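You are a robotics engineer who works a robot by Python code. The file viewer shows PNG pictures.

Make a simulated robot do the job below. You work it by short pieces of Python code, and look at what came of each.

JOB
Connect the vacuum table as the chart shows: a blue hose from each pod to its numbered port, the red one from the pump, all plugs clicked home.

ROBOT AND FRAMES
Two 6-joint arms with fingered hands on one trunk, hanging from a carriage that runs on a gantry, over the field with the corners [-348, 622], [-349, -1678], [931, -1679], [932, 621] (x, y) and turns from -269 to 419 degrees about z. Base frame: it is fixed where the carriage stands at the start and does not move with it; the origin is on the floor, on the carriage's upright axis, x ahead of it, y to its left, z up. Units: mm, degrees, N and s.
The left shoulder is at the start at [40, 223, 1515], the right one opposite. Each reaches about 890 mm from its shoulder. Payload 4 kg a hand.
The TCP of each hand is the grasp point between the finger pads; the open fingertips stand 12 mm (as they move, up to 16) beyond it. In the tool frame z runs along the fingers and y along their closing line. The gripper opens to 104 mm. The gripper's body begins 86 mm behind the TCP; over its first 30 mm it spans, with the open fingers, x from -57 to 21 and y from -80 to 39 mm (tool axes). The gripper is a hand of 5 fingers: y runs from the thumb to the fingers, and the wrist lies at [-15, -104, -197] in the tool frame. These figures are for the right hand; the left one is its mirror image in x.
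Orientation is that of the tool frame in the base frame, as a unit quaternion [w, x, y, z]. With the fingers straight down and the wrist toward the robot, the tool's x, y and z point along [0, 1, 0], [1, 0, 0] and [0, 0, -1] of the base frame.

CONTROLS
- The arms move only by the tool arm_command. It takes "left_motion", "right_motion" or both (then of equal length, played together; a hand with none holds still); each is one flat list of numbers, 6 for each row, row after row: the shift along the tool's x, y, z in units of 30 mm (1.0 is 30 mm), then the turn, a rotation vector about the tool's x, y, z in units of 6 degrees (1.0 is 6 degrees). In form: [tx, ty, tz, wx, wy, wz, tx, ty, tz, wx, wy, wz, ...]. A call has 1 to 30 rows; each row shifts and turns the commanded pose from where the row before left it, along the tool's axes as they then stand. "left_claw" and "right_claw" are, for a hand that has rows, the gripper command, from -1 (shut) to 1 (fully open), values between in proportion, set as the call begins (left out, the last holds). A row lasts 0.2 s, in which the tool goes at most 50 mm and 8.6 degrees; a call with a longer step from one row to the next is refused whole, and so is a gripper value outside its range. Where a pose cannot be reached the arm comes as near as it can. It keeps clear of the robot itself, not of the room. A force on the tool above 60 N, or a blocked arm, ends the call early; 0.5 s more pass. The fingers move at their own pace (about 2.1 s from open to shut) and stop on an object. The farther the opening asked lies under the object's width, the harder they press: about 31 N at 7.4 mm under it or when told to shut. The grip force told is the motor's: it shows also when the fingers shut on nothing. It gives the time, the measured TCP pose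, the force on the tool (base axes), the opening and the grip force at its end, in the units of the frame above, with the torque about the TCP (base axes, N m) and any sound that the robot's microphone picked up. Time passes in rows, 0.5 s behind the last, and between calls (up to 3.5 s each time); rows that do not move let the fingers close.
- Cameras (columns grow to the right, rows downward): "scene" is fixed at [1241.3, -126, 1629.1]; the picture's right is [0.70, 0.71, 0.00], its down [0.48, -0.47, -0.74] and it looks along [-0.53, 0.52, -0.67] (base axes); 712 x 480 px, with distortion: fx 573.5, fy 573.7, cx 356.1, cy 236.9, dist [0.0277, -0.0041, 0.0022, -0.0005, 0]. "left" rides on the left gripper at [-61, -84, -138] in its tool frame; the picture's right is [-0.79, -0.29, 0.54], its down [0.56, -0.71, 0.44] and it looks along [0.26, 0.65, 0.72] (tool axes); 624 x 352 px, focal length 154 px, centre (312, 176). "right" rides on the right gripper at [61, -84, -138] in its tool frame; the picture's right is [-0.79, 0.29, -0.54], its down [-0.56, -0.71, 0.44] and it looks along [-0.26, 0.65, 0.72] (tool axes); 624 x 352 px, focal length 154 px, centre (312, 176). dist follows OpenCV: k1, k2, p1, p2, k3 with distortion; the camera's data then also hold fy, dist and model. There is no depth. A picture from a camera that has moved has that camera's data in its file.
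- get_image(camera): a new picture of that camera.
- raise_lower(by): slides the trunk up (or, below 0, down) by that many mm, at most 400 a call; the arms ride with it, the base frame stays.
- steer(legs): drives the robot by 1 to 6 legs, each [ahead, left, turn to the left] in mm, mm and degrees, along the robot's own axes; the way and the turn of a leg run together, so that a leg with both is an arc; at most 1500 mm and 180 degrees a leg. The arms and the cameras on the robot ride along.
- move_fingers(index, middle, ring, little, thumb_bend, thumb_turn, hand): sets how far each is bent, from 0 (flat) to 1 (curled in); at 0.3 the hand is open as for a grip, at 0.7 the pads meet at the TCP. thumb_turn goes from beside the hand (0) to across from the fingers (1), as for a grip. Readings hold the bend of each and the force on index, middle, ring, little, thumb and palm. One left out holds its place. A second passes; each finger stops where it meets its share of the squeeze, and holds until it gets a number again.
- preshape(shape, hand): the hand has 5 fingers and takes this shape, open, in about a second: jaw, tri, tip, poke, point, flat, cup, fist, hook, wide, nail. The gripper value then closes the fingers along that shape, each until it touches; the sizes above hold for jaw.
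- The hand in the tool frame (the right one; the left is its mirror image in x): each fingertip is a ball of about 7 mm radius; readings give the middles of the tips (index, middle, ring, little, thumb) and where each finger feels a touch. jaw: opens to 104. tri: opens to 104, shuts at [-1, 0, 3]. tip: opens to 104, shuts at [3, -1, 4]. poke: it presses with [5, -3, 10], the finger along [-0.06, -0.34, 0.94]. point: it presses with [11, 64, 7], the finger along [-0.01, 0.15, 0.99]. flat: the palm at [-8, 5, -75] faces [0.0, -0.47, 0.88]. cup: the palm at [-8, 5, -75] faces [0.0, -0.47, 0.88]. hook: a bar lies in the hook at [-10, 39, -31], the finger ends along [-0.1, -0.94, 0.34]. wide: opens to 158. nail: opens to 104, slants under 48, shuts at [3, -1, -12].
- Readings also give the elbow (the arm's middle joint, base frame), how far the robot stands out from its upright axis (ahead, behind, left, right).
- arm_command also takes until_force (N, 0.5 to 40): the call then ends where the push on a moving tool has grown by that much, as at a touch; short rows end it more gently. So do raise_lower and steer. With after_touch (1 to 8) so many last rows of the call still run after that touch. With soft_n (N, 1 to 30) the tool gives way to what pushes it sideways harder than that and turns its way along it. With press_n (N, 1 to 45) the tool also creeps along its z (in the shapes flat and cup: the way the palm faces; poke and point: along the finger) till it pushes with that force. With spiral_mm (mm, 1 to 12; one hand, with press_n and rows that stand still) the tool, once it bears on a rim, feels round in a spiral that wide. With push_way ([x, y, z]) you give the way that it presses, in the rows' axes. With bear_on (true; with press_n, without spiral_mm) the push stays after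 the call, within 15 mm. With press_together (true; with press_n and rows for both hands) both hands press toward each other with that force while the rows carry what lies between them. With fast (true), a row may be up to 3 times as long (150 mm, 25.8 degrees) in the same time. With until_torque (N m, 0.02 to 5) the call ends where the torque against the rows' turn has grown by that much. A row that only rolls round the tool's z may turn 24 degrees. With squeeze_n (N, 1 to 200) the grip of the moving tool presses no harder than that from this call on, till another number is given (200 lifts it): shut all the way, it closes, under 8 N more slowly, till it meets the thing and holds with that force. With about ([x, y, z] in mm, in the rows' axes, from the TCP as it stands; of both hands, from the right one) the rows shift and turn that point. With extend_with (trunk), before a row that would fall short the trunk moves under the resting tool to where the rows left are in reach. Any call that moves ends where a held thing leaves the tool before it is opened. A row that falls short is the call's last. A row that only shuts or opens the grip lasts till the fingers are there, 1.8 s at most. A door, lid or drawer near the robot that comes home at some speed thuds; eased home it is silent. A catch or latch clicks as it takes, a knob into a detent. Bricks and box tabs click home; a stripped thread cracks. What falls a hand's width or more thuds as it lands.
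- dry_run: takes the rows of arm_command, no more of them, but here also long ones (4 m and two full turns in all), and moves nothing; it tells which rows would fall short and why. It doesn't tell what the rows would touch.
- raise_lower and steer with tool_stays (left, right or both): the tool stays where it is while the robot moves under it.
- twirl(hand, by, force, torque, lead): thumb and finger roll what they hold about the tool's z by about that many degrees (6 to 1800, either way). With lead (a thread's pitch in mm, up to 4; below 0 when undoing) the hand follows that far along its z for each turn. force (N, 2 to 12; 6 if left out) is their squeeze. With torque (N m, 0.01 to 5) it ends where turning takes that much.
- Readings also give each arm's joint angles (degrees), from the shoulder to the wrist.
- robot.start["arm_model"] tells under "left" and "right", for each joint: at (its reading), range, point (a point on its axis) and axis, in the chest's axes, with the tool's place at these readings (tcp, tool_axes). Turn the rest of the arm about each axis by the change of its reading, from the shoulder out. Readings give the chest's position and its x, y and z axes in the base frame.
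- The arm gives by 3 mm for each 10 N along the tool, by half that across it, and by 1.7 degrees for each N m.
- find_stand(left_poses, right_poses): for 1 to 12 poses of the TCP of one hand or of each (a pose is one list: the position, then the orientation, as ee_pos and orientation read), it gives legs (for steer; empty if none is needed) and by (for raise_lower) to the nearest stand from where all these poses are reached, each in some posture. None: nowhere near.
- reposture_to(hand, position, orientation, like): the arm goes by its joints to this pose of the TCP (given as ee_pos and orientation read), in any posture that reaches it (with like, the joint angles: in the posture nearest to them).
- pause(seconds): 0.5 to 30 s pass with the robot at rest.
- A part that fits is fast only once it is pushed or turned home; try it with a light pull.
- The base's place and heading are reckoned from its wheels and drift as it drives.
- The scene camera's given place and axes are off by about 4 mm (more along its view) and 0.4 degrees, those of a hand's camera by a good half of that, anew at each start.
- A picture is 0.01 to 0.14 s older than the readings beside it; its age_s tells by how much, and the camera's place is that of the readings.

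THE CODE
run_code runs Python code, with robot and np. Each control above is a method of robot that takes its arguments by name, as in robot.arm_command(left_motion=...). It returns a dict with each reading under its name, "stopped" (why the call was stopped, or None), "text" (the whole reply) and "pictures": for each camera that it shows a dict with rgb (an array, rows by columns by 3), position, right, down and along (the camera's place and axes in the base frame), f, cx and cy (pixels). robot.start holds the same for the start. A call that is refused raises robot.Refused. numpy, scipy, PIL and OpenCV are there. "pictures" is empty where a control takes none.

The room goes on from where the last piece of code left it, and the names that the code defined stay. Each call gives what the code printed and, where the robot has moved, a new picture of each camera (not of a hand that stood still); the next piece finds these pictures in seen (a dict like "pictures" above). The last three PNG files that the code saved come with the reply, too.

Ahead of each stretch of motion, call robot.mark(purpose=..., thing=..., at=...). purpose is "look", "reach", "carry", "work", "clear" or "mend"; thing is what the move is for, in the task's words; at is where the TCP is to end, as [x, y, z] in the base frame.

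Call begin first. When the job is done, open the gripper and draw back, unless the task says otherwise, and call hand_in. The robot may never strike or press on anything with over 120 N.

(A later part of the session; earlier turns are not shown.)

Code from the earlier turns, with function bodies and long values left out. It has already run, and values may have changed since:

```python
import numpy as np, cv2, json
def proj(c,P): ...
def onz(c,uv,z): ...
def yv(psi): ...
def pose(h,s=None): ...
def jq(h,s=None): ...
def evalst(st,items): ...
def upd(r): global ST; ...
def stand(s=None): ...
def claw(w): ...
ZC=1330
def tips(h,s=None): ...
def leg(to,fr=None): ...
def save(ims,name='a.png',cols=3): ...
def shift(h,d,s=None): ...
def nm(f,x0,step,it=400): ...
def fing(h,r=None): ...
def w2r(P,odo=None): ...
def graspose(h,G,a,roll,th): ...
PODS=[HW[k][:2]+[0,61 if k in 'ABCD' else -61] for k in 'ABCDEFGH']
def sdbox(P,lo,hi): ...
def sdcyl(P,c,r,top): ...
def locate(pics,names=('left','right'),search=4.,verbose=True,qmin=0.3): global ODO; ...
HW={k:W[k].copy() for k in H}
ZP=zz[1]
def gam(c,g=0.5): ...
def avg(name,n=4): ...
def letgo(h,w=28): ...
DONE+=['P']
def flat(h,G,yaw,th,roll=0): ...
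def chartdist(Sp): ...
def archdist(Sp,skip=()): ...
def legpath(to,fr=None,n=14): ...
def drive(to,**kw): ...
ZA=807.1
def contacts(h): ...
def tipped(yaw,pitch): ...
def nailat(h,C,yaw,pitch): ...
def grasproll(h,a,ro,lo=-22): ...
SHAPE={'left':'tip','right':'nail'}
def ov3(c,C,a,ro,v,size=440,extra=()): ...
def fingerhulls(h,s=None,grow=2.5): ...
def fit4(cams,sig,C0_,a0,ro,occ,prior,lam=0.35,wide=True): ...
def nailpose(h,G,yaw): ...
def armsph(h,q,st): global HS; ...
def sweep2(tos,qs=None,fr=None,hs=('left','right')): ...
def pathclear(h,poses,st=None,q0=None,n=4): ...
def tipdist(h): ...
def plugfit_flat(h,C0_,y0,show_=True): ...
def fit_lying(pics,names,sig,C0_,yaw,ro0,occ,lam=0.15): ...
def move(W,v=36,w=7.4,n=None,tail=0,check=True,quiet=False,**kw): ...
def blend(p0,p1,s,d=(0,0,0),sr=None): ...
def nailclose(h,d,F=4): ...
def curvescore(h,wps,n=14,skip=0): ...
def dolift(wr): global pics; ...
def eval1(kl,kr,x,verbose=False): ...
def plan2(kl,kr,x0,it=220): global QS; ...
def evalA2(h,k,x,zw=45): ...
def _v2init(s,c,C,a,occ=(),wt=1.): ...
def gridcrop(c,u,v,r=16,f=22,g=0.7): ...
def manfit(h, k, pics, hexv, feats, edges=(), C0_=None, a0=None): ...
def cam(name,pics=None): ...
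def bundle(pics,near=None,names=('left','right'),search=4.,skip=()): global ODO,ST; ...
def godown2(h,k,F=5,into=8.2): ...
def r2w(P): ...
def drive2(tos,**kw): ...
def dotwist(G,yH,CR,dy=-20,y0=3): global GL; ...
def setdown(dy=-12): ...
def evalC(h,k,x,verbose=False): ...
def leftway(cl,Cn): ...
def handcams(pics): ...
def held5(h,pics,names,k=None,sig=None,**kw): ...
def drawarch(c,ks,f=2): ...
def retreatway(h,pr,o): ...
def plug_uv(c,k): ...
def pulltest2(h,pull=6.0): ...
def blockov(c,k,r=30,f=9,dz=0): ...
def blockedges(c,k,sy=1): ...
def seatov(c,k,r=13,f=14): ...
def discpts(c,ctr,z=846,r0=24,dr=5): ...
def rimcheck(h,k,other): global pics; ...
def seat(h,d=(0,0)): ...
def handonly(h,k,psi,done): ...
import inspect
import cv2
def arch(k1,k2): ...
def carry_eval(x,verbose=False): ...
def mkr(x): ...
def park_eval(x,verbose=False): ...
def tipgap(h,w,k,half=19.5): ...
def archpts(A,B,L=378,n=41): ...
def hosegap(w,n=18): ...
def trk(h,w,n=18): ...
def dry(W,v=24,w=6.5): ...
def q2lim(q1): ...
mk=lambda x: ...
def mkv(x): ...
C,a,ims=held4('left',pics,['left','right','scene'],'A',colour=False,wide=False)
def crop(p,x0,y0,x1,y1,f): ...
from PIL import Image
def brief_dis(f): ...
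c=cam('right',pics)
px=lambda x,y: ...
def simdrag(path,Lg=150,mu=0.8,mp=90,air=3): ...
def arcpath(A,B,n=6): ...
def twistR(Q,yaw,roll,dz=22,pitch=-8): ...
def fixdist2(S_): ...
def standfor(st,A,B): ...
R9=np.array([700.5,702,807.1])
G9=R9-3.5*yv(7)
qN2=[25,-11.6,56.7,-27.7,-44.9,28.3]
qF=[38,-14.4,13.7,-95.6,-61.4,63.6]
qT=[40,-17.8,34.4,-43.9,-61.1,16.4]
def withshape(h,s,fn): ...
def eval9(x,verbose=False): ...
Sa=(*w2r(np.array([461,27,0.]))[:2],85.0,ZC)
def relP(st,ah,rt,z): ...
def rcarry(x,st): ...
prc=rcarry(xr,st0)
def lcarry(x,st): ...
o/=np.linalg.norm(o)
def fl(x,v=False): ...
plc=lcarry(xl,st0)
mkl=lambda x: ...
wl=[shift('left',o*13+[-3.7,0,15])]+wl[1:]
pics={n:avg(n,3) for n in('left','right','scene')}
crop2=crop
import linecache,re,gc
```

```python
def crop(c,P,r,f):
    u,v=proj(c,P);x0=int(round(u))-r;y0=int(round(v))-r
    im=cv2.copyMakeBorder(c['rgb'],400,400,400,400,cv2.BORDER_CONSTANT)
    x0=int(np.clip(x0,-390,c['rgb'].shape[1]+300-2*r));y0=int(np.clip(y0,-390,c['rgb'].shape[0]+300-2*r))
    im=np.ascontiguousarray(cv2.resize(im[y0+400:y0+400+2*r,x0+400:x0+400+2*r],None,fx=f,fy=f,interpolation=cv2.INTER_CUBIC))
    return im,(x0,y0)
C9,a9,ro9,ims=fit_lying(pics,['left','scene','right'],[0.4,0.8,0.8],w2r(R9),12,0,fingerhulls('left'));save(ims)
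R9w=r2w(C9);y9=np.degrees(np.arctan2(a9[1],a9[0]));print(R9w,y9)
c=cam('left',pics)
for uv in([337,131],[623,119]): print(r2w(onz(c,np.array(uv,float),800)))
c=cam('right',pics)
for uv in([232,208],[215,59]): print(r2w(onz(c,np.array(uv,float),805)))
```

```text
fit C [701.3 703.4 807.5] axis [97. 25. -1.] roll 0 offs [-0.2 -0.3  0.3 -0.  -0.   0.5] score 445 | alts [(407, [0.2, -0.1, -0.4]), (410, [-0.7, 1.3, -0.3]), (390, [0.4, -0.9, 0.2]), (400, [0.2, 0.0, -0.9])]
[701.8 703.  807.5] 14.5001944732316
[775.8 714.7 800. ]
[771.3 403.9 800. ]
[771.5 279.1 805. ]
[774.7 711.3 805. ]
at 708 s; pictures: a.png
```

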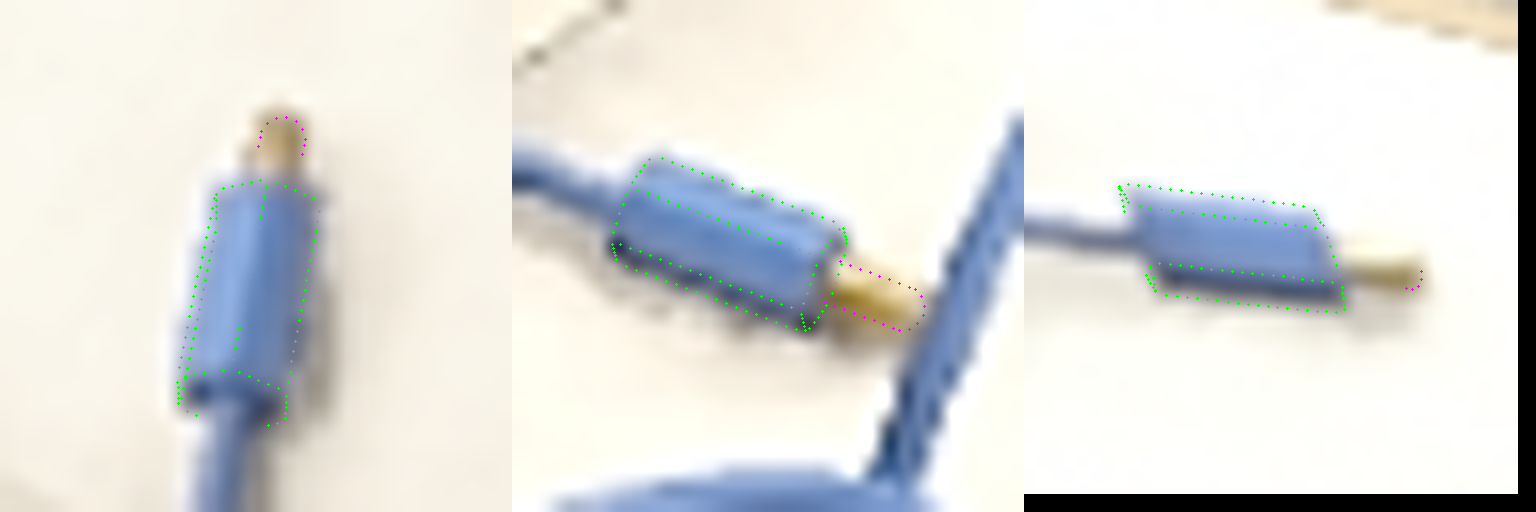

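```python
y9=10.5;G9=np.array([701.8,703,807.1])+3.5*yv(y9)
for s in[(461,27,85),(465,30,86),(470,30,86),(470,35,87),(480,30,87)]:
    s=(*s,ZC);m,q=evalst(s,[('right',[nailpose('right',G9+[0,0,19],y9),nailpose('right',G9,y9)],qN2)]);print(s,round(m,1),np.round(q[0]),np.round(q[1]))
```

```text
(461, 27, 85, 1330) 8.0 [ 39.  -8.  40. -11. -40.   9.] [ 41.  -7.  33. -12. -34.  11.]
(465, 30, 86, 1330) 8.7 [ 37.  -7.  44. -11. -41.  10.] [ 39.  -7.  37. -12. -36.  11.]
(470, 30, 86, 1330) 8.7 [ 37.  -8.  44. -12. -41.  10.] [ 38.  -7.  37. -13. -36.  12.]
(470, 35, 87, 1330) 9.5 [ 35.  -7.  48. -11. -43.  10.] [ 36.  -7.  42. -12. -38.  11.]
(480, 30, 87, 1330) 9.0 [ 36.  -8.  46. -13. -42.  11.] [ 37.  -7.  39. -14. -37.  13.]
at 708 s; pictures: none, as the robot has not moved
```

```python
robot.mark(purpose='reach',thing='blue hose for pod F, right plug',at=[float(x) for x in nailpose('right',w2r(G9),y9)[0]])
drive(Sa)
upd(robot.preshape(shape='nail',hand='right'));SHAPE['right']='nail'
pics={n:avg(n,3) for n in('left','right','scene')}
o=locate(pics,search=7);o=bundle(pics,'1')
hv=nailpose('right',w2r(G9)+[0,0,19],y9)
wr=[blend(pose('right'),hv,0.75,(8,0,18),0.9),hv];print(curvescore('right',wr));pathclear('right',[pose('right')]+wr)
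```

```text
t 709.5 stopped: None | base [462.2, 28.6, 84.8] chest [460.8, 28.1, 1330.8]
[ 460.8   28.1   84.9 1330.8]
no holes
left tcp corr [-0.1 -0.4  0.1] rot [0.0, 0.0, 0.0]
right tcp corr [ 0.  -0.4  0.2] rot [0.0, 0.0, 0.0]
ODO [0.48, -0.39, -0.01] 
(np.float64(2.3750224539148483), np.float64(59.89819635132416), np.float64(2.389818646758158), np.float64(38.12254845468673), array([2.4, 2.4, 2.4, 2.4, 2.4, 2.4, 2.5, 2.6, 2.8, 3.3, 5.2, 7. , 9. , 9.8]))
 path right margin 1.5 arches [62, 63, 76, 72, 63, 66, 71, 74, 76] fixed [76, 66, 57, 48, 38, 29, 20, 11, 2] chart 38
at 711 s; pictures: scene, right, left
```

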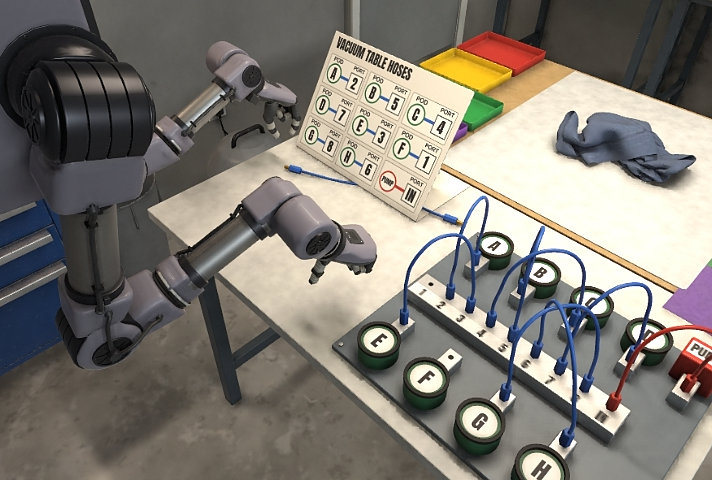

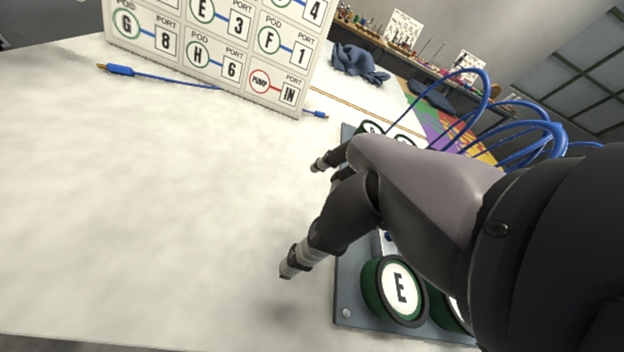

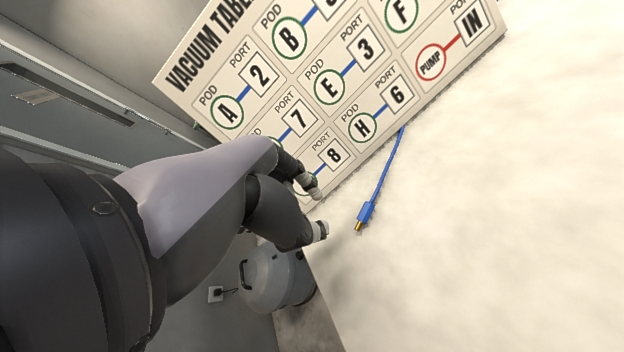

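```python
pics={n:avg(n,6) for n in('left','right','scene')}
Ca,aa,ra,ims=fit_lying(pics,['left','right'],[0.3,0.6],[315.7,580.6,807.1],204,0,fingerhulls('left'))
Cb,ab,rb,ims2=fit_lying(pics,['right'],[0.3],[701.8,703,807.1],11,0,fingerhulls('right'))
save(ims+ims2);Image.fromarray(crop2(pics['left'],380,100,430,160,14)).save('s1.png')
```

```text
fit C [318.  578.3 807.6] axis [-91. -42.   2.] roll -0 offs [-0.1 -0.1  0.3 -0. ] score 521 | alts [(471, [0.0, 0.3, -0.2]), (373, [-1.8, 2.7, -0.5]), (452, [-0.1, 0.1, 0.5]), (491, [-0.3, -0.0, -0.3])]
fit C [700.1 702.8 807.4] axis [99. 17.  0.] roll 22 offs [-0.  0.] score 103 | alts [(104, [-0.1, 1.0, -0.3]), (104, [-0.2, -0.5, 0.0]), (106, [0.0, -0.2, 0.0]), (75, [-0.3, 2.6, 0.1])]
at 711 s; pictures: a.png, s1.png
```

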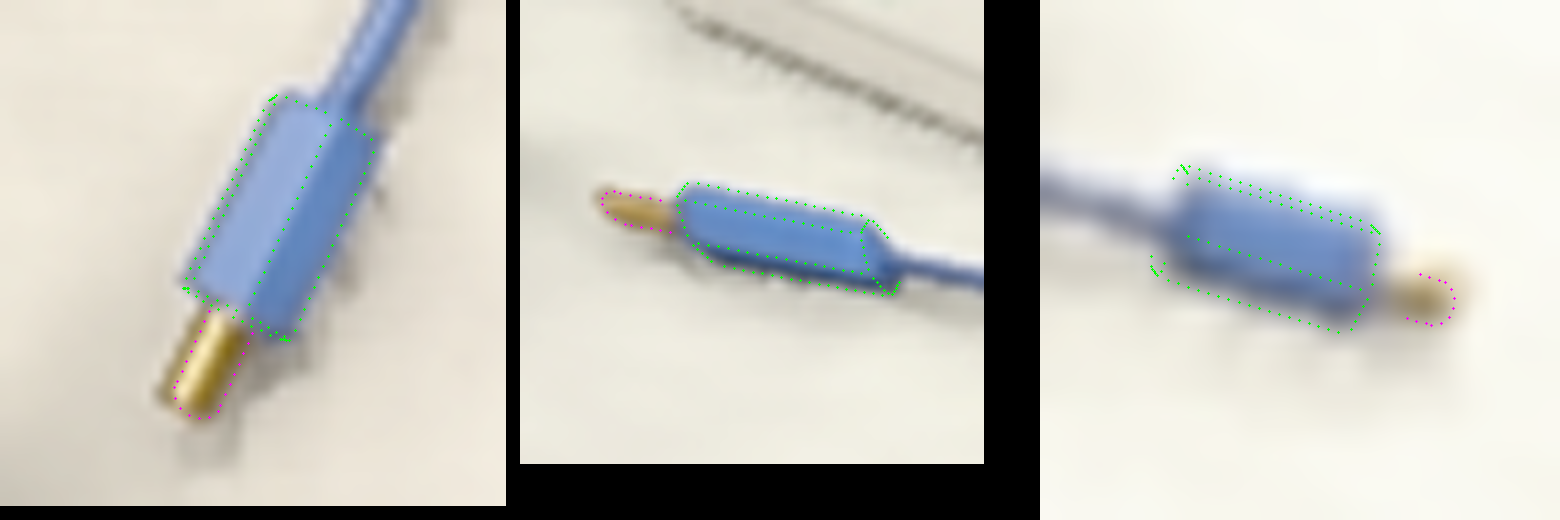

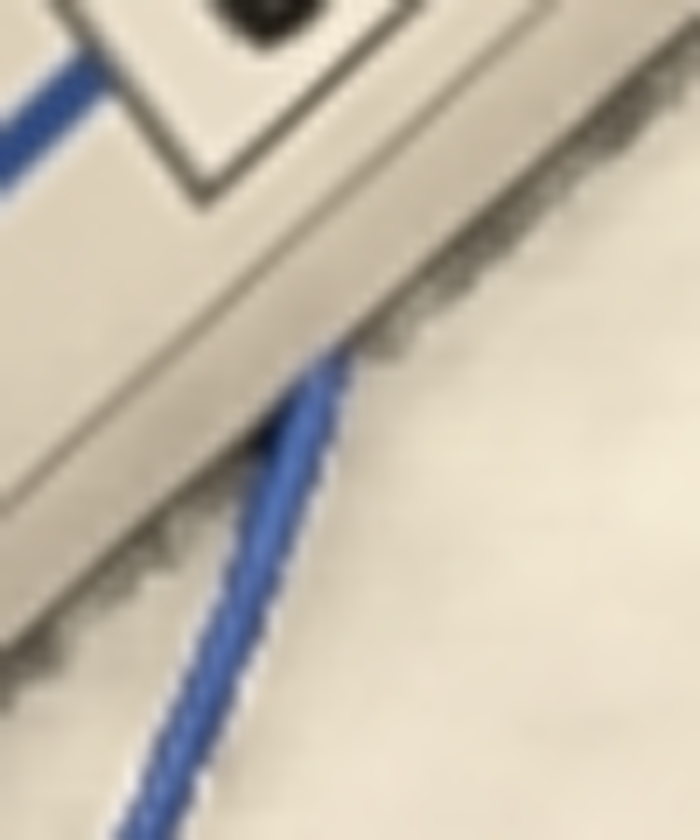

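```python
G9r=np.array([701.0,702.5,807.1])+3.5*yv(y9)
hv=nailpose('right',G9r+[0,0,19],y9)
wr=[blend(pose('right'),hv,0.75,(8,0,18),0.9),hv]
robot.mark(purpose='reach',thing='blue hose for pod F, right plug',at=[float(x) for x in nailpose('right',G9r,y9)[0]])
r=move({'right':wr},v=34,w=6,right_claw=claw(21),tail=1);fing('right');print(tips('right'))
pics={n:avg(n,4) for n in('right','scene')}
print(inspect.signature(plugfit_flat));brief_dis(plugfit_flat)
```

```text
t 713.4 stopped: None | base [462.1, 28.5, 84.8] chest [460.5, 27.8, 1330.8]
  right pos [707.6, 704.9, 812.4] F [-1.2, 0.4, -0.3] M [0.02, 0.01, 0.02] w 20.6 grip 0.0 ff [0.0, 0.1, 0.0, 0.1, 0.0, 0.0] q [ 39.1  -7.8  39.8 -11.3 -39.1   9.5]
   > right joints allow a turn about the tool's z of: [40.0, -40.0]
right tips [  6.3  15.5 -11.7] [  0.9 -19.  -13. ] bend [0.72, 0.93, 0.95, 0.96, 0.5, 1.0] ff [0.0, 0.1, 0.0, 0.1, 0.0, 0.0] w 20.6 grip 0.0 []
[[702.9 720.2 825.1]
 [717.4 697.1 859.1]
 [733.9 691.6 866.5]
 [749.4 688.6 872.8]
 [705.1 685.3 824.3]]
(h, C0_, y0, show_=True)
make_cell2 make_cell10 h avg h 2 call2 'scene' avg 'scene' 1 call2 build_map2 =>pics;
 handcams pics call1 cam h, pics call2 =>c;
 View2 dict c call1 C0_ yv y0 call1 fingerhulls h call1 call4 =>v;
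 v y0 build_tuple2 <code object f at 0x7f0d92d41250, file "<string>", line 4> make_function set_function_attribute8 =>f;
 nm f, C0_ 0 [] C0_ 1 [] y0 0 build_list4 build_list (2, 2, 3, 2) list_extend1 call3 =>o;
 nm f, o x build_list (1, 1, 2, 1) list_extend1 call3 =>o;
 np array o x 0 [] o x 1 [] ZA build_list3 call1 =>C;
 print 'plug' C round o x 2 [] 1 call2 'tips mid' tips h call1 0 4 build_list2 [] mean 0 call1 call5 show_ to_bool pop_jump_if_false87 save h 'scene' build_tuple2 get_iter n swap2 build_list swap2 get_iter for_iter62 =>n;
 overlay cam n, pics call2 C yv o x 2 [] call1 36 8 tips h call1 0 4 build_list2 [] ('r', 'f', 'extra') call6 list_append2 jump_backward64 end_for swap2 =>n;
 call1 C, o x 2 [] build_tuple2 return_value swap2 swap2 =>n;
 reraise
at 713 s; pictures: scene, right
```

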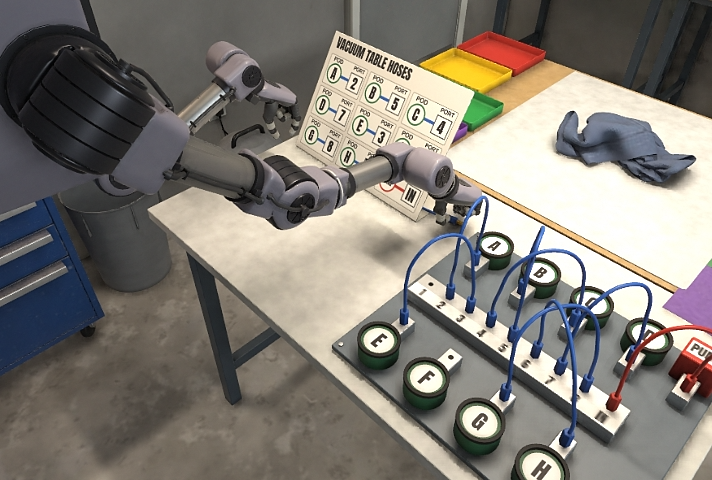

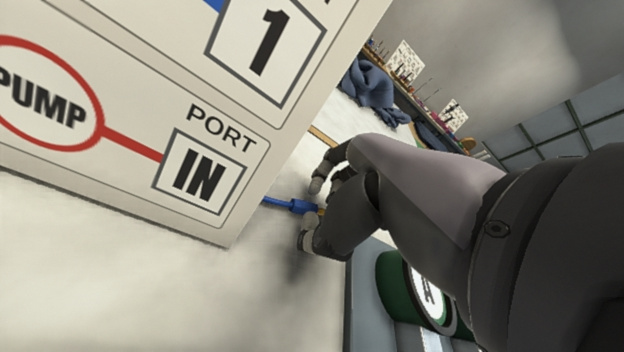

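```python
CR2,yR=plugfit_flat('right',np.array([701.0,702.5,807.1]),y9)
```

```text
plug [703.3 704.3 807.1] 14.2 tips mid [704.  702.8 824.7]
at 713 s; pictures: a.png
```

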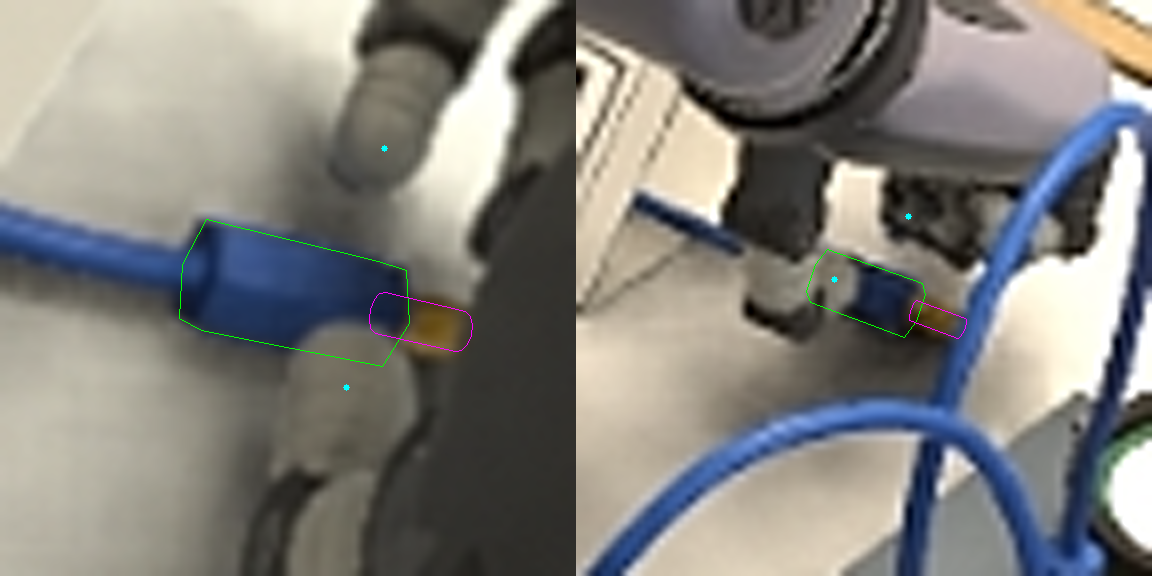

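```python
d=CR2+2.5*yv(11)-tips('right')[[0,4]].mean(0);d[1]-=0.4;print(d)
nailclose('right',d)
```

```text
[  1.8   1.6 -17.6]
F [-0.7, -1.8, 5.3] [[704.6, 723.3, 808.2], [706.8, 688.4, 807.4]] [0.1, 0.0, 0.1, 0.0, 4.8, 0.0] 714.5
t 716.4 stopped: None | base [462.1, 28.5, 84.8] chest [460.5, 28.1, 1330.7]
  right pos [711.4, 708.0, 795.0] F [0.2, 0.1, 3.3] M [-0.03, 0.04, -0.01] w 13.7 grip 5.0 ff [4.3, 0.0, 0.0, 0.0, 7.1, 0.0] q [ 41.5  -7.3  31.7 -12.1 -33.5  11.2]
   > right_touch: [[4.7, 6.9, -12.0], -, -, -, [3.0, -12.9, -9.5]]
   > right joints allow a turn about the tool's z of: [30.0, -30.0]
right tips [  6.8  12.  -12. ] [ -0.2 -15.2 -14.6] bend [0.74, 0.99, 1.0, 1.0, 0.5, 1.0] ff [4.3, 0.0, 0.0, 0.0, 7.1, 0.0] w 13.7 grip 5.0 ['right_touch: [[4.7, 6.9, -12.0], -, -, -, [3.0, -12.9, -9.5]]']
span 20.0 idx n [ 1.6 -5.3 -0.3] thumb n [-3.   2.9 -4.9] pts [707.5 714.6 807.5] [707.3 694.9 803.8]
[[705.9 719.8 807.8]
 [710.4 692.  808.7]] dist 28.2
at 716 s; pictures: scene, right
```

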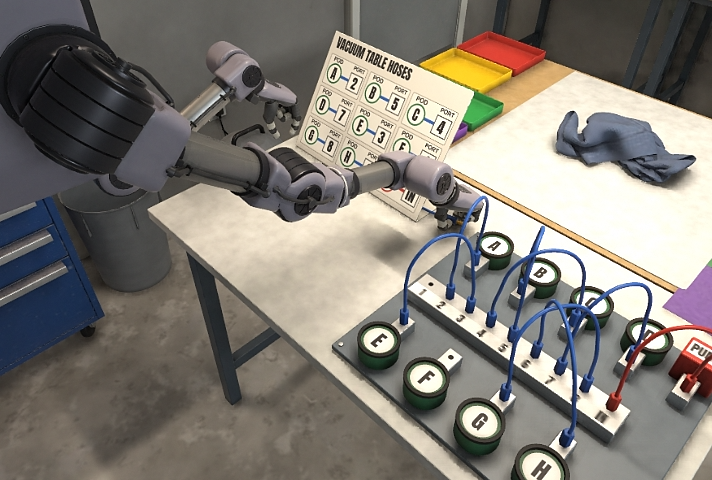

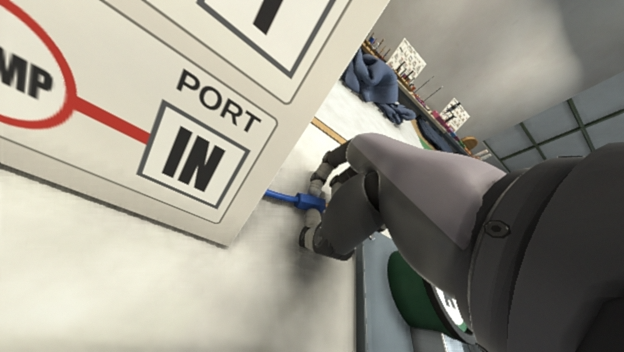

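```python
P,R=pose('right');G9=P+R@np.array([3.8,-1.8,-12.5]);print(G9)
Sa=stand();Sa=(Sa[0],Sa[1],Sa[2],ZC);B9=np.array([716,304.]);Lp=np.array([424,595,809.6]);yLp=139
def eval9b(x,verbose=False):
    M=np.array(x[:3]);B=np.r_[B9,x[3]];Sb=standfor(Sa,M,B)
    pm=nailat('right',[M[0],M[1],ZA+22],M[2],-6)
    ma,qa=evalst(Sa,[('right',[pm],jq('right'))])
    mt,qt=evalst(Sb,[('right',[twistR(B,-43,31),nailpose('right',[B[0],B[1],ZA],-43)],qN2)])
    mf,qf=evalst(Sb,[('left',[flat('left',Lp+[0,0,14],yLp,38),flat('left',Lp,yLp,38)],qF)])
    Ct=np.array([B[0]-15,B[1]+15,815.7]);at=tipped(-45,28);mp,qp=evalst(Sb,[('right',[graspose('right',Ct-4.5*at,at,21,38)],qT)])
    Ss=[armsph('right',qa[0],s) for s in legpath(Sb,Sa,9)]
    ar=min(map(archdist,Ss));fx=min(map(fixdist2,Ss));ch=min(map(chartdist,Ss))
    if verbose: print(np.round(x),'Sb',np.round(Sb),'marg M %.1f twist %.1f flat %.1f tipped %.1f arch %.0f fix %.0f chart %.0f'%(ma,mt,mf,mp,ar,fx,ch),np.round(qa[0]),np.round(qt[0]),np.round(qf[1]),np.round(qp[0]))
    return -min(ma,1.5)-min(mt,4)*0.5-min(mf,3)-min(mp,3)+0.2*max(0,30-ar)+0.2*max(0,14-fx)+0.2*max(0,28-ch)+0.02*abs(x[0]-712)+0.015*abs(x[1]-615)+0.03*abs(x[2]+3)+0.05*abs(x[3]+40)
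r=nm(eval9b,[712,635,-1,-44],[6,12,4,4],160);eval9b(r.x,True);x9=r.x
for Lg in(110,200):
    X,t=simdrag([(700.5,702,7),(x9[0]-5,x9[1],x9[2])],Lg);print(np.round(X[::2]).tolist())
    path=[(700.5,702,7)]+arcpath([x9[0]-5,x9[1],x9[2]],[B9[0]-4,B9[1]+3,x9[3]]);X,t=simdrag(path,Lg);print(Lg,'left plug',np.round(X[-1]),np.round(t[[-1,-3,-6,-9,0]]))
```

```text
[707.6 705.8 807.4]
[706. 643.   0. -43.] Sb [ 118.   22.   42. 1330.] marg M 1.5 twist 3.8 flat 2.5 tipped 2.8 arch 45 fix 11 chart 42 [ 24. -12.  61. -31. -48.  23.] [ 55. -11.  14. -26. -62.  23.] [ 40. -15.   9. -94. -66.  67.] [ 39. -17.  37. -43. -59.  13.]
[[701.0, 643.0], [650.0, 649.0], [601.0, 660.0], [550.0, 666.0], [500.0, 662.0], [452.0, 645.0], [406.0, 624.0], [360.0, 601.0], [315.0, 580.0]]
110 left plug [426. 592.] [145. 143. 139. 132. 134.]
[[701.0, 643.0], [650.0, 643.0], [599.0, 644.0], [548.0, 643.0], [498.0, 638.0], [448.0, 630.0], [398.0, 618.0], [350.0, 604.0], [301.0, 588.0]]
200 left plug [431. 600.] [135. 135. 134. 133. 136.]
at 716 s; pictures: none, as the robot has not moved
```

```python
def fixdist2(S_):
    P=S_[:,:3];d=[sdcyl(P,c,37,846) for c in PODS]+[sdbox(P,(792,455,700),(1200,513,ZP)),sdbox(P,(771,275,700),(1300,720,810))]+[sdcyl(P,HW[k],8,ZP+29) for k in DONE]
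    return (np.min(d,0)-S_[:,3]).min()
M9=np.array([707,645,0.]);pm=nailat('right',[M9[0],M9[1],ZA+10],M9[2],-4);m,qa=evalst(Sa,[('right',[pm],jq('right'))]);print(m)
Sb=standfor(Sa,M9,np.r_[B9,-43]);print(Sb)
for mid in(None,[712,475,-22],[700,475,-22]):
    tos=[Sb] if mid is None else [standfor(Sa,M9,np.array(mid,float)),Sb];f=Sa;Ss=[];Sl=[]
    for to in tos: Ss+=[armsph('right',qa[0],s) for s in legpath(to,f,10)];Sl+=[armsph('left',jq('left'),s) for s in legpath(to,f,10)];print('  leg',np.round(leg(to,f)));f=to
    print(mid,'fix %.0f arch %.0f chart L %.0f'%(min(map(fixdist2,Ss)),min(map(archdist,Ss)),min(map(chartdist,Sl))))
wr=[nailat('right',G9+[1,-3,8],10.5,-2),nailat('right',[709,675,ZA+10],6,-4),pm];print(curvescore('right',wr),dry({'right':wr},14,4.5))
```

```text
2.8022962583772166
(np.float64(114.99652422831923), np.float64(20.940497226539662), np.float64(41.88234444442634), 1330)
  leg [-165.  313.  -43.]
None fix 1 arch 44 chart L 76
  leg [-90. 192. -22.]
  leg [-64. 125. -21.]
[712, 475, -22] fix 20 arch 65 chart L 76
  leg [-93. 204. -22.]
  leg [-57. 116. -21.]
[700, 475, -22] fix 21 arch 68 chart L 76
(np.float64(2.827442542035328), np.float64(74.59337758292538), np.float64(-11.43461636805705), np.float64(37.52362220941211), array([8.3, 8.7, 8.9, 9.3, 9.6, 8.6, 7.5, 6.7, 6.1, 5.4, 4.8, 4.1, 3.5, 2.8])) every row is in reach
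at 716 s; pictures: scene
```

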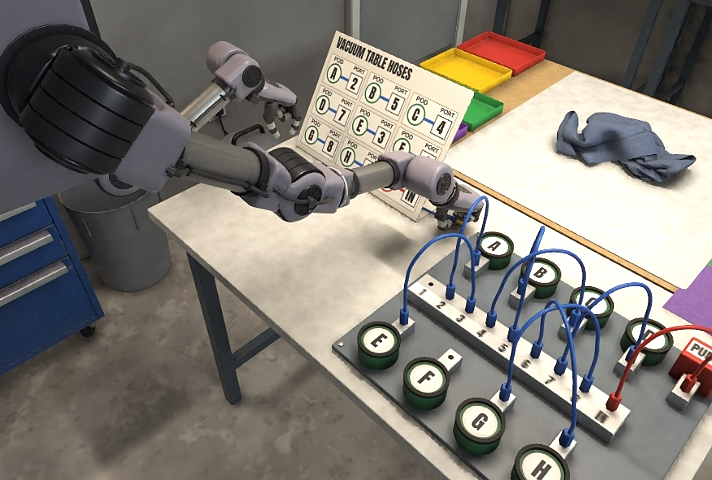

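```python
ref_scene=avg('scene',3)
robot.mark(purpose='carry',thing='blue hose for pod F: draw it out from under the chart',at=[float(x) for x in nailat('right',[B9[0],B9[1],ZA+10],-43,-4)[0]])
r=move({'right':wr},v=12,w=4,tail=1);print('dist %.1f'%tipdist('right'))
pics={n:avg(n,3) for n in('left','right','scene')}
Image.fromarray(np.vstack([crop2(ref_scene,275,20,490,235,3),crop2(pics['scene'],275,20,490,235,3)])).save('s1.png');Image.fromarray(crop2(pics['left'],300,0,624,260,3)).save('s2.png')
```

```text
t 718.1 stopped: None | base [462.1, 28.5, 84.8] chest [460.5, 27.9, 1330.8]
  right pos [709.2, 645.2, 803.7] F [-0.8, 1.1, 0.0] M [0.02, -0.03, 0.02] w 10.6 grip 5.6 ff [4.0, 0.1, 0.1, 0.1, 4.1, 0.0] q [ 25.  -11.4  57.8 -29.2 -45.2  24.3]
   > right_touch: [[5.8, 5.2, -12.8], -, -, -, [0.0, -8.6, -10.8]]
   > right joints allow a turn about the tool's z of: [60.0, -80.0]
dist 23.9
at 718 s; pictures: scene, right, s1.png, s2.png
```

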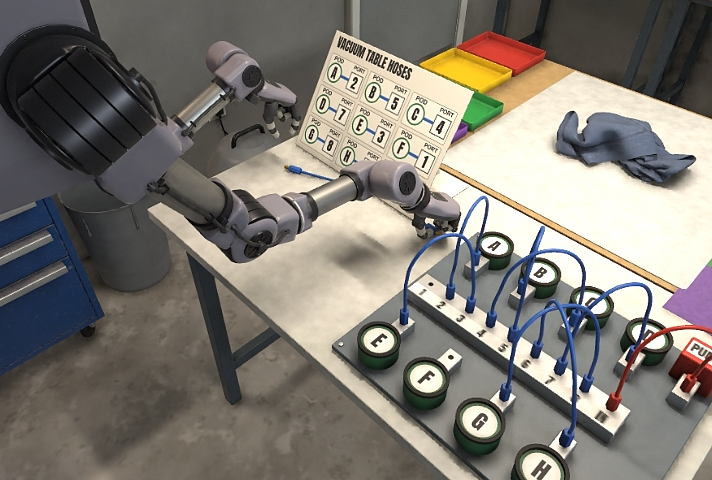

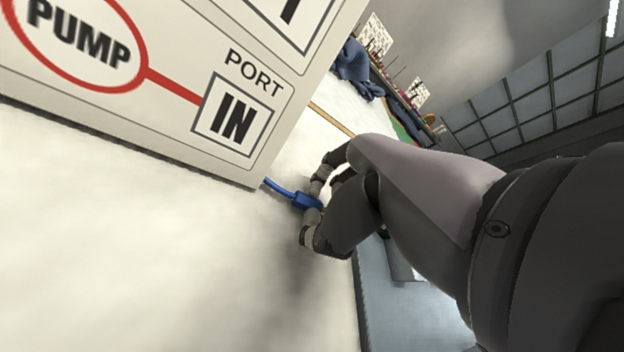

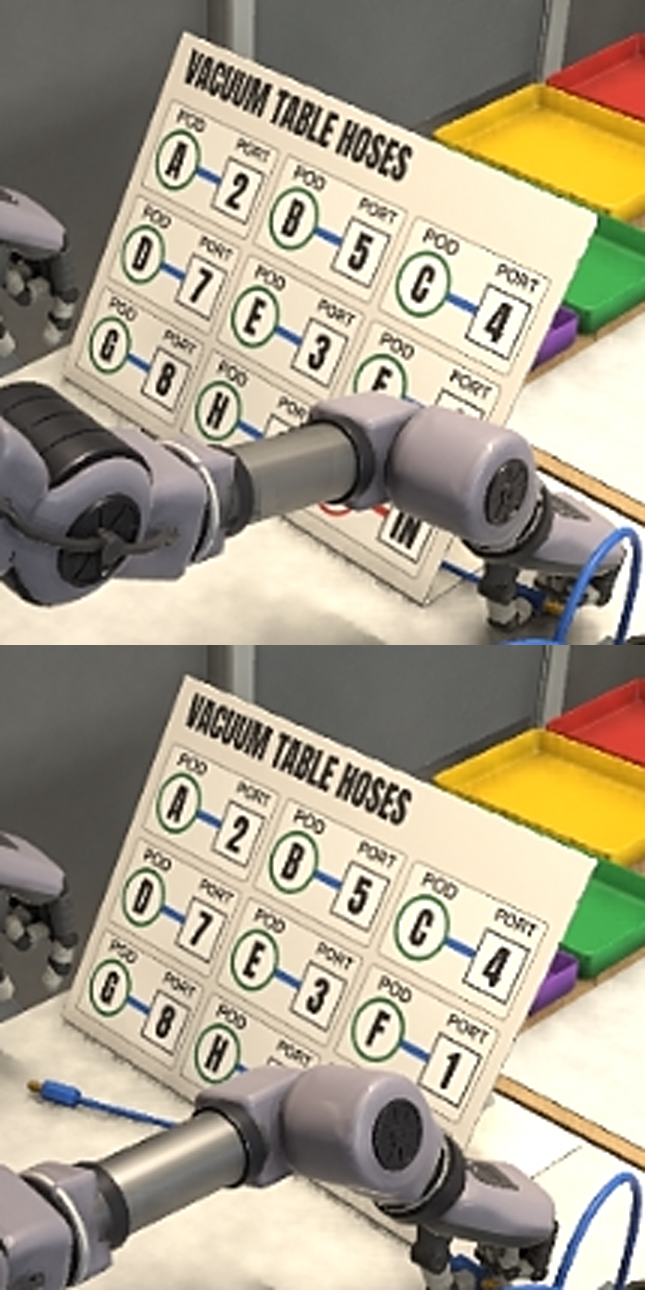

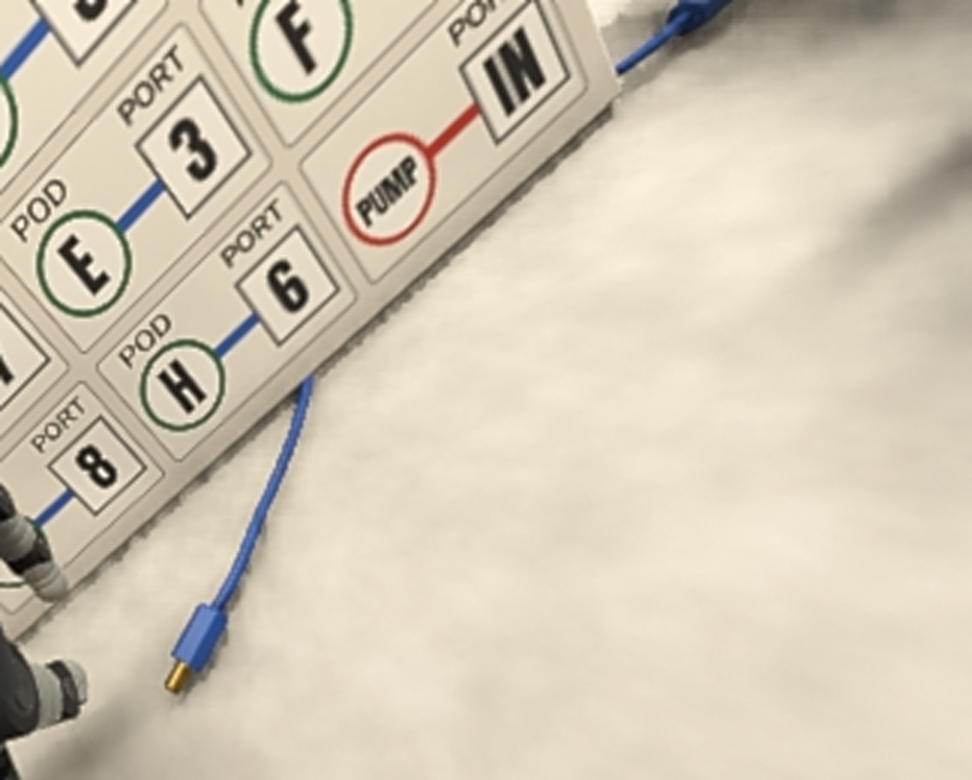

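```python
pics={n:avg(n,8) for n in('left','right','scene')}
st_scene=robot.start['pictures']['scene']
def reg(A,B,x0,y0,x1,y1):
    a=A['rgb'][y0:y1,x0:x1].astype('f').mean(2);b=B['rgb'][y0:y1,x0:x1].astype('f').mean(2)
    M=np.eye(2,3,dtype='f');cc,M=cv2.findTransformECC(a,b,M,cv2.MOTION_TRANSLATION,(3,100,1e-5),None,1);return np.round(M[:,2],2).tolist(),round(cc,2)
for nm_,box in(('topleft',(328,28,365,95)),('topright',(410,70,478,122)),('botleft',(303,110,340,150)),('trays',(470,35,545,80)),('rag',(560,110,690,180))):
    print(nm_,'start->ref',reg(st_scene,ref_scene,*box),'ref->now',reg(ref_scene,pics['scene'],*box))
Image.fromarray(crop2(pics['right'],220,130,350,250,8)).save('s1.png');Image.fromarray(crop2(st_scene,400,160,480,232,14)).save('s2.png')
```

```text
topleft start->ref ([0.019999999552965164, 0.029999999329447746], 1.0) ref->now ([0.3400000035762787, -0.5199999809265137], 0.93)
topright start->ref ([-0.05000000074505806, 0.009999999776482582], 0.99) ref->now ([-0.5400000214576721, -0.30000001192092896], 0.95)
botleft start->ref ([0.05999999865889549, 0.029999999329447746], 0.99) ref->now ([0.03999999910593033, -0.7599999904632568], 0.97)
trays start->ref ([-0.019999999552965164, -0.0], 1.0) ref->now ([0.009999999776482582, 0.0], 1.0)
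rag start->ref ([-0.0, -0.0], 1.0) ref->now ([-0.0, 0.0], 1.0)
at 718 s; pictures: s1.png, s2.png
```

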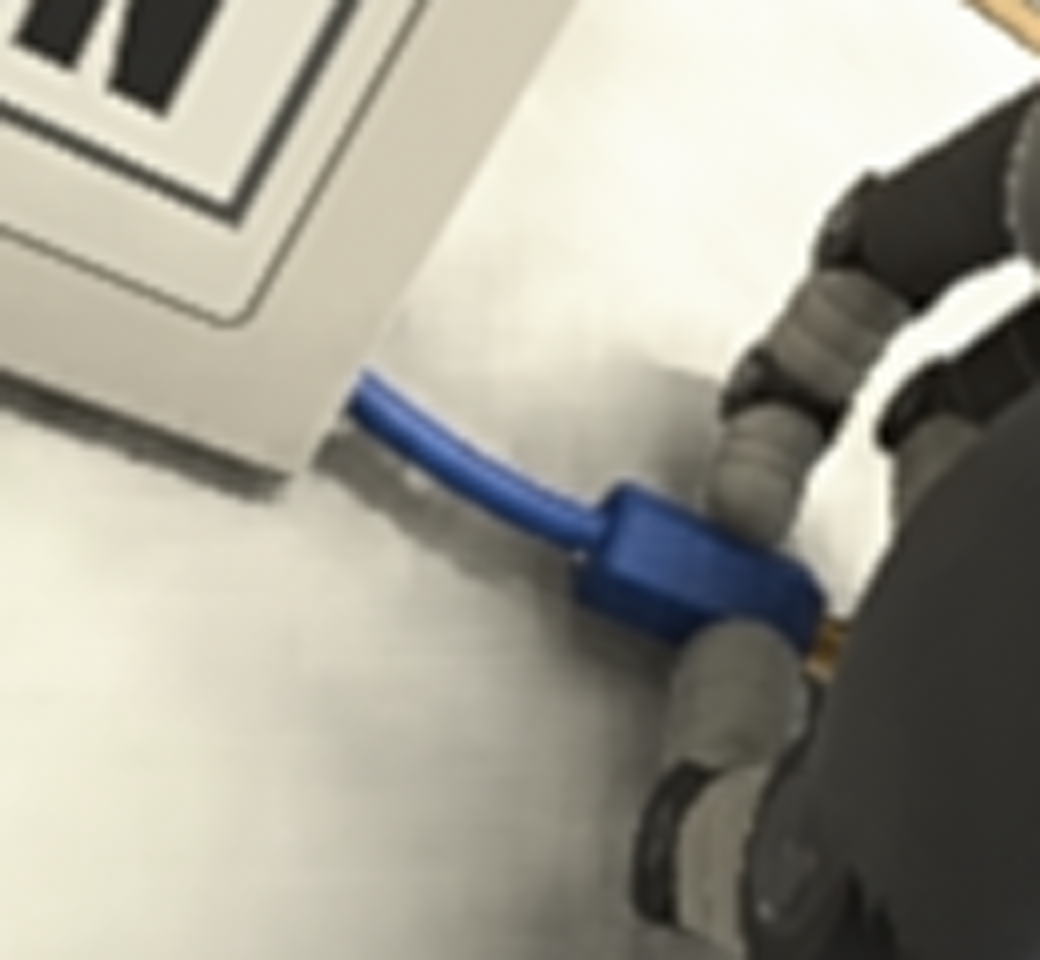

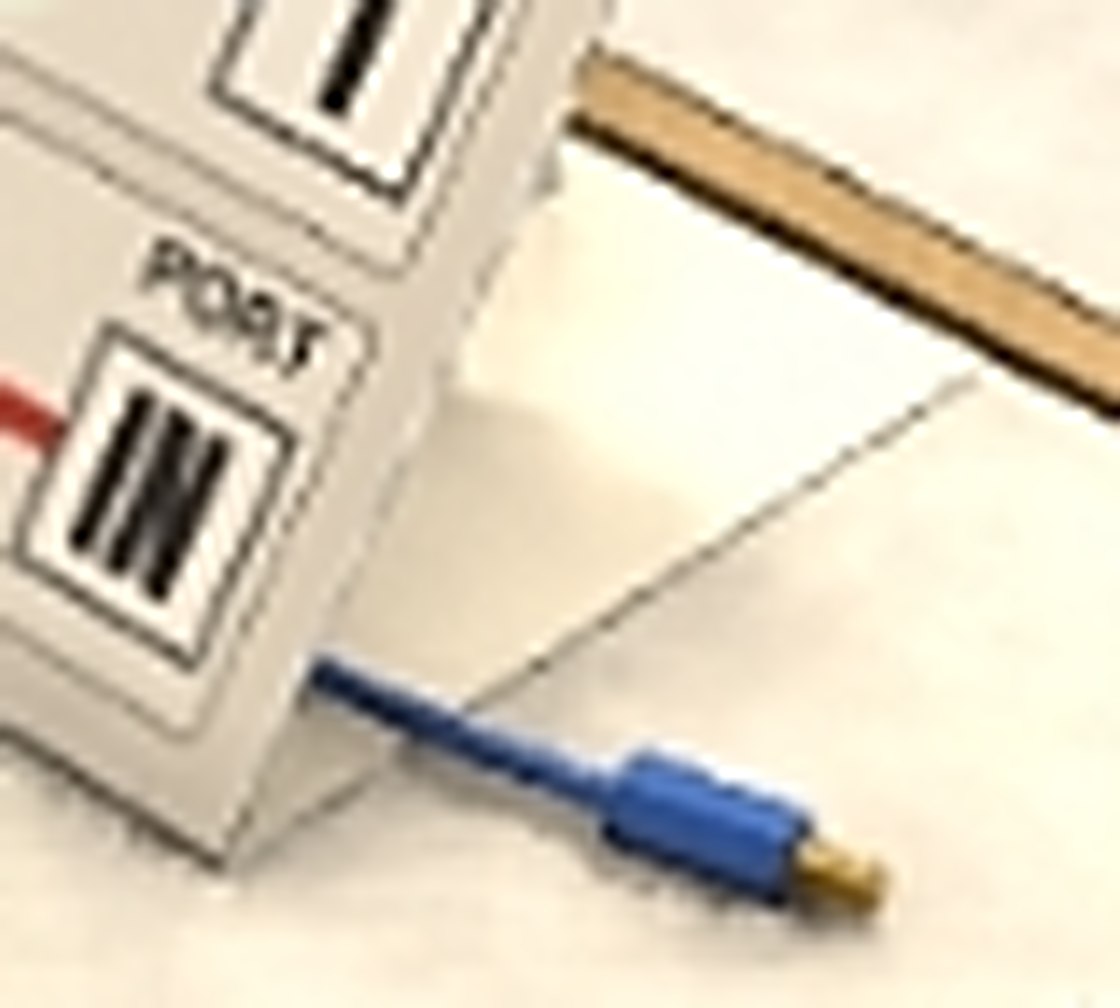

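```python
print(seen.keys(),[ (n,seen[n].get('age_s')) for n in seen])
Lb=seen.get('left')
if Lb is not None:
    A=crop2(Lb,330,0,540,250,4);B=crop2(pics['left'],330,0,540,250,4);Image.fromarray(np.hstack([A,B])).save('s1.png')
    for nm_,box in(('G8',(290,130,345,175)),('H6',(345,90,420,130)),('PUMP',(415,20,495,80)),('top',(190,10,290,110)),('plug',(352,198,380,235))):
        print(nm_,reg(Lb,pics['left'],*box))
```

```text
dict_keys(['scene', 'right', 'left']) [('scene', 0.088), ('right', 0.04), ('left', 0.034)]
G8 ([-0.0, -0.0], 1.0)
H6 ([0.0, 0.0], 1.0)
PUMP ([0.0, 0.0], 1.0)
top ([-0.0, -0.0], 1.0)
plug ([0.0, -0.0], 1.0)
at 718 s; pictures: s1.png
```

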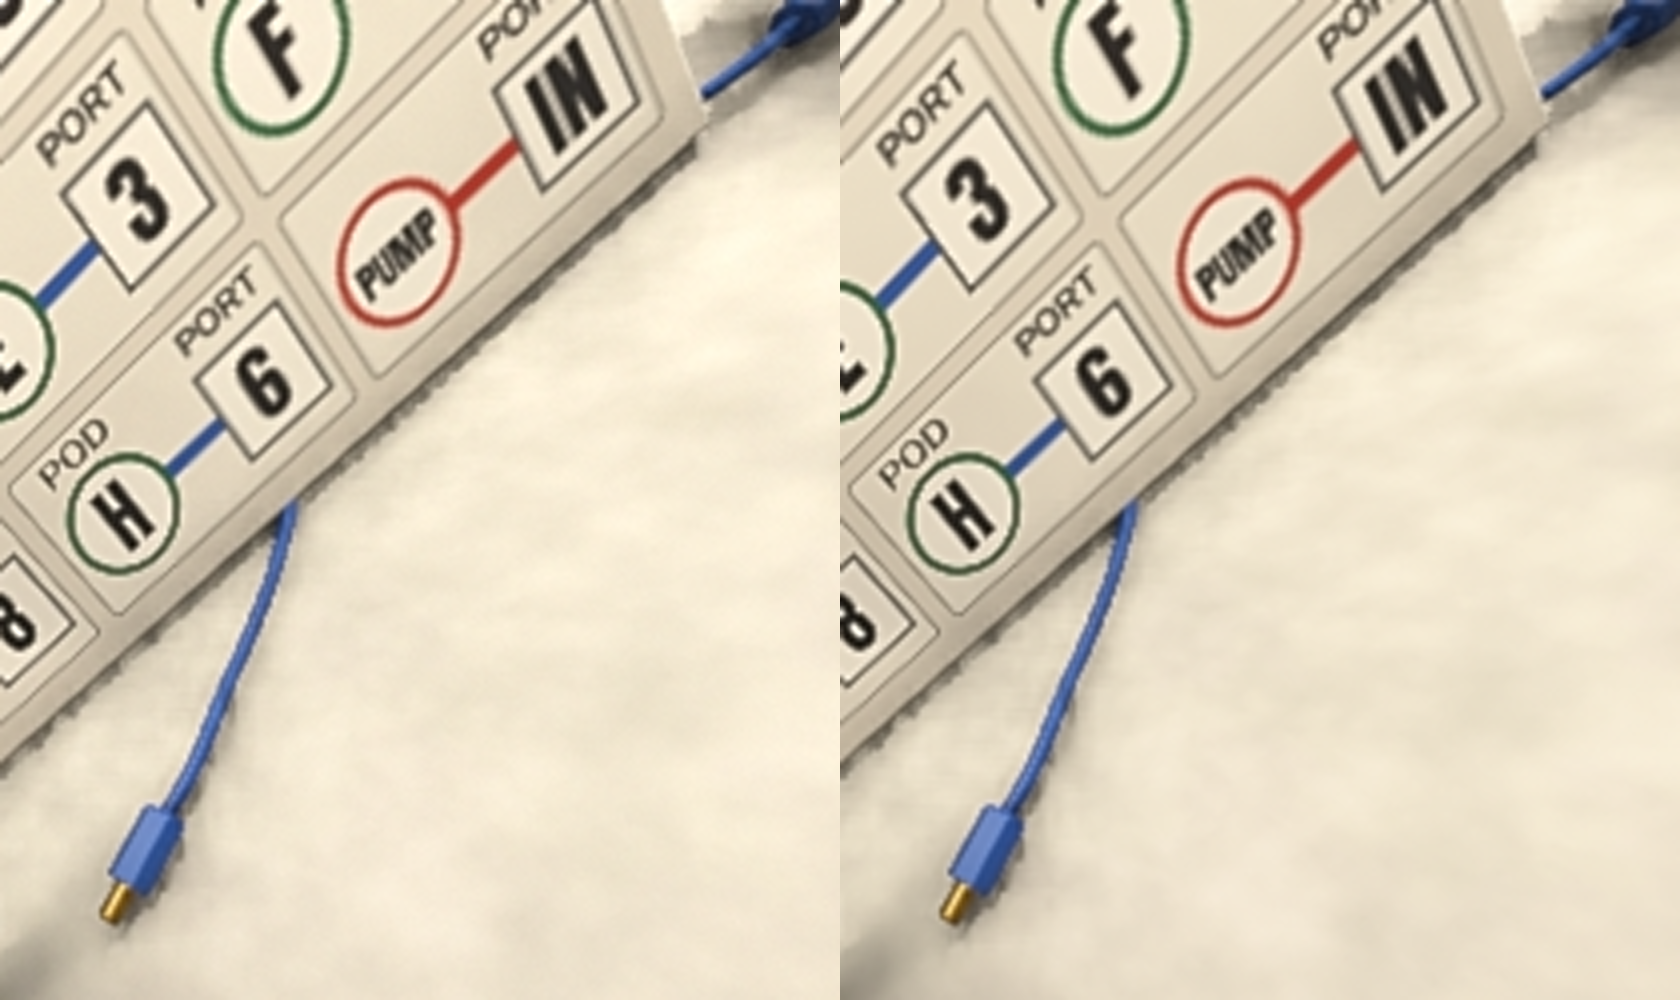

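```python
P,R=pose('right');G=P+R@np.array([3.8,-1.8,-12.5]);print(G,tips('right')[[0,4]]);fing('right');contacts('right')
def prior(C,a): return 0.02*((C-(G-7*yv(-8)))**2).sum()+(a[2]/0.3)**2
cams=[gam(cam('right',pics),0.7),gam(cam('left',pics),0.8)][:1]
best=None
for ro0 in(0,30):
    C,a,ro,cs,vs=fit4(cams,[0.3],G-7*yv(-8),yv(-8),ro0,fingerhulls('right'),prior,lam=0.15)
    for v,c in zip(vs,cs): v.c=c
    print(C,a,ro,grasproll('right',a,ro));best=(best or [])+[ov3(c,C,a,ro,v,size=520,extra=tips('right')[[0,4]]) for c,v in zip(cs,vs)]
save(best)
c=cam('right',pics)
for z in(800,803,806): print('corner',z,onz(c,np.array([220+297/8,130+477/8]),z),onz(cam('left',pics),np.array([330+700/4,133/4]),z))
```

```text
[704.2 643.7 815.8] [[704.4 655.3 816.1]
 [704.  631.4 815.7]]
right tips [  6.7   9.4 -12.1] [  0.6 -13.7 -13.2] bend [0.74, 0.99, 1.0, 1.0, 0.5, 1.0] ff [4.0, 0.1, 0.1, 0.1, 4.1, 0.0] w 10.6 grip 5.6 ['right_touch: [[5.8, 5.2, -12.8], -, -, -, [0.0, -8.6, -10.8]]']
span 15.1 idx n [-0.3 -4.3  0.4] thumb n [ 2.1  4.9 -2. ] pts [704.1 651.  816.5] [706.1 636.3 813.8]
fit C [698.4 641.4 815.2] axis [ 98. -14.  12.] roll -20 offs [0. 0.] score 214 | alts [(124, [-0.2, 9.1, -2.4]), (164, [0.1, -0.9, 0.2]), (160, [-0.2, 0.0, -1.1]), (120, [-0.5, 2.0, -6.3])]
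[698.4 641.4 815.2] [ 1.  -0.1  0.1] -20.48510990457939 9.514890095420611
fit C [698.8 641.7 814.6] axis [ 98. -14.  11.] roll 38 offs [0. 0.] score 207 | alts [(160, [-0.3, -0.7, 0.1]), (159, [-0.7, 2.6, -3.5]), (151, [-0.5, -0.4, 1.0]), (163, [-0.3, -0.0, -0.5])]
[698.8 641.7 814.6] [ 1.  -0.1  0.1] 38.40733987494232 8.407339874942323
corner 800 [651.8 645.1 800. ] [653.7 644.4 800. ]
corner 803 [651.1 643.5 803. ] [649.6 642.4 803. ]
corner 806 [650.3 641.8 806. ] [645.5 640.3 806. ]
at 718 s; pictures: a.png
```

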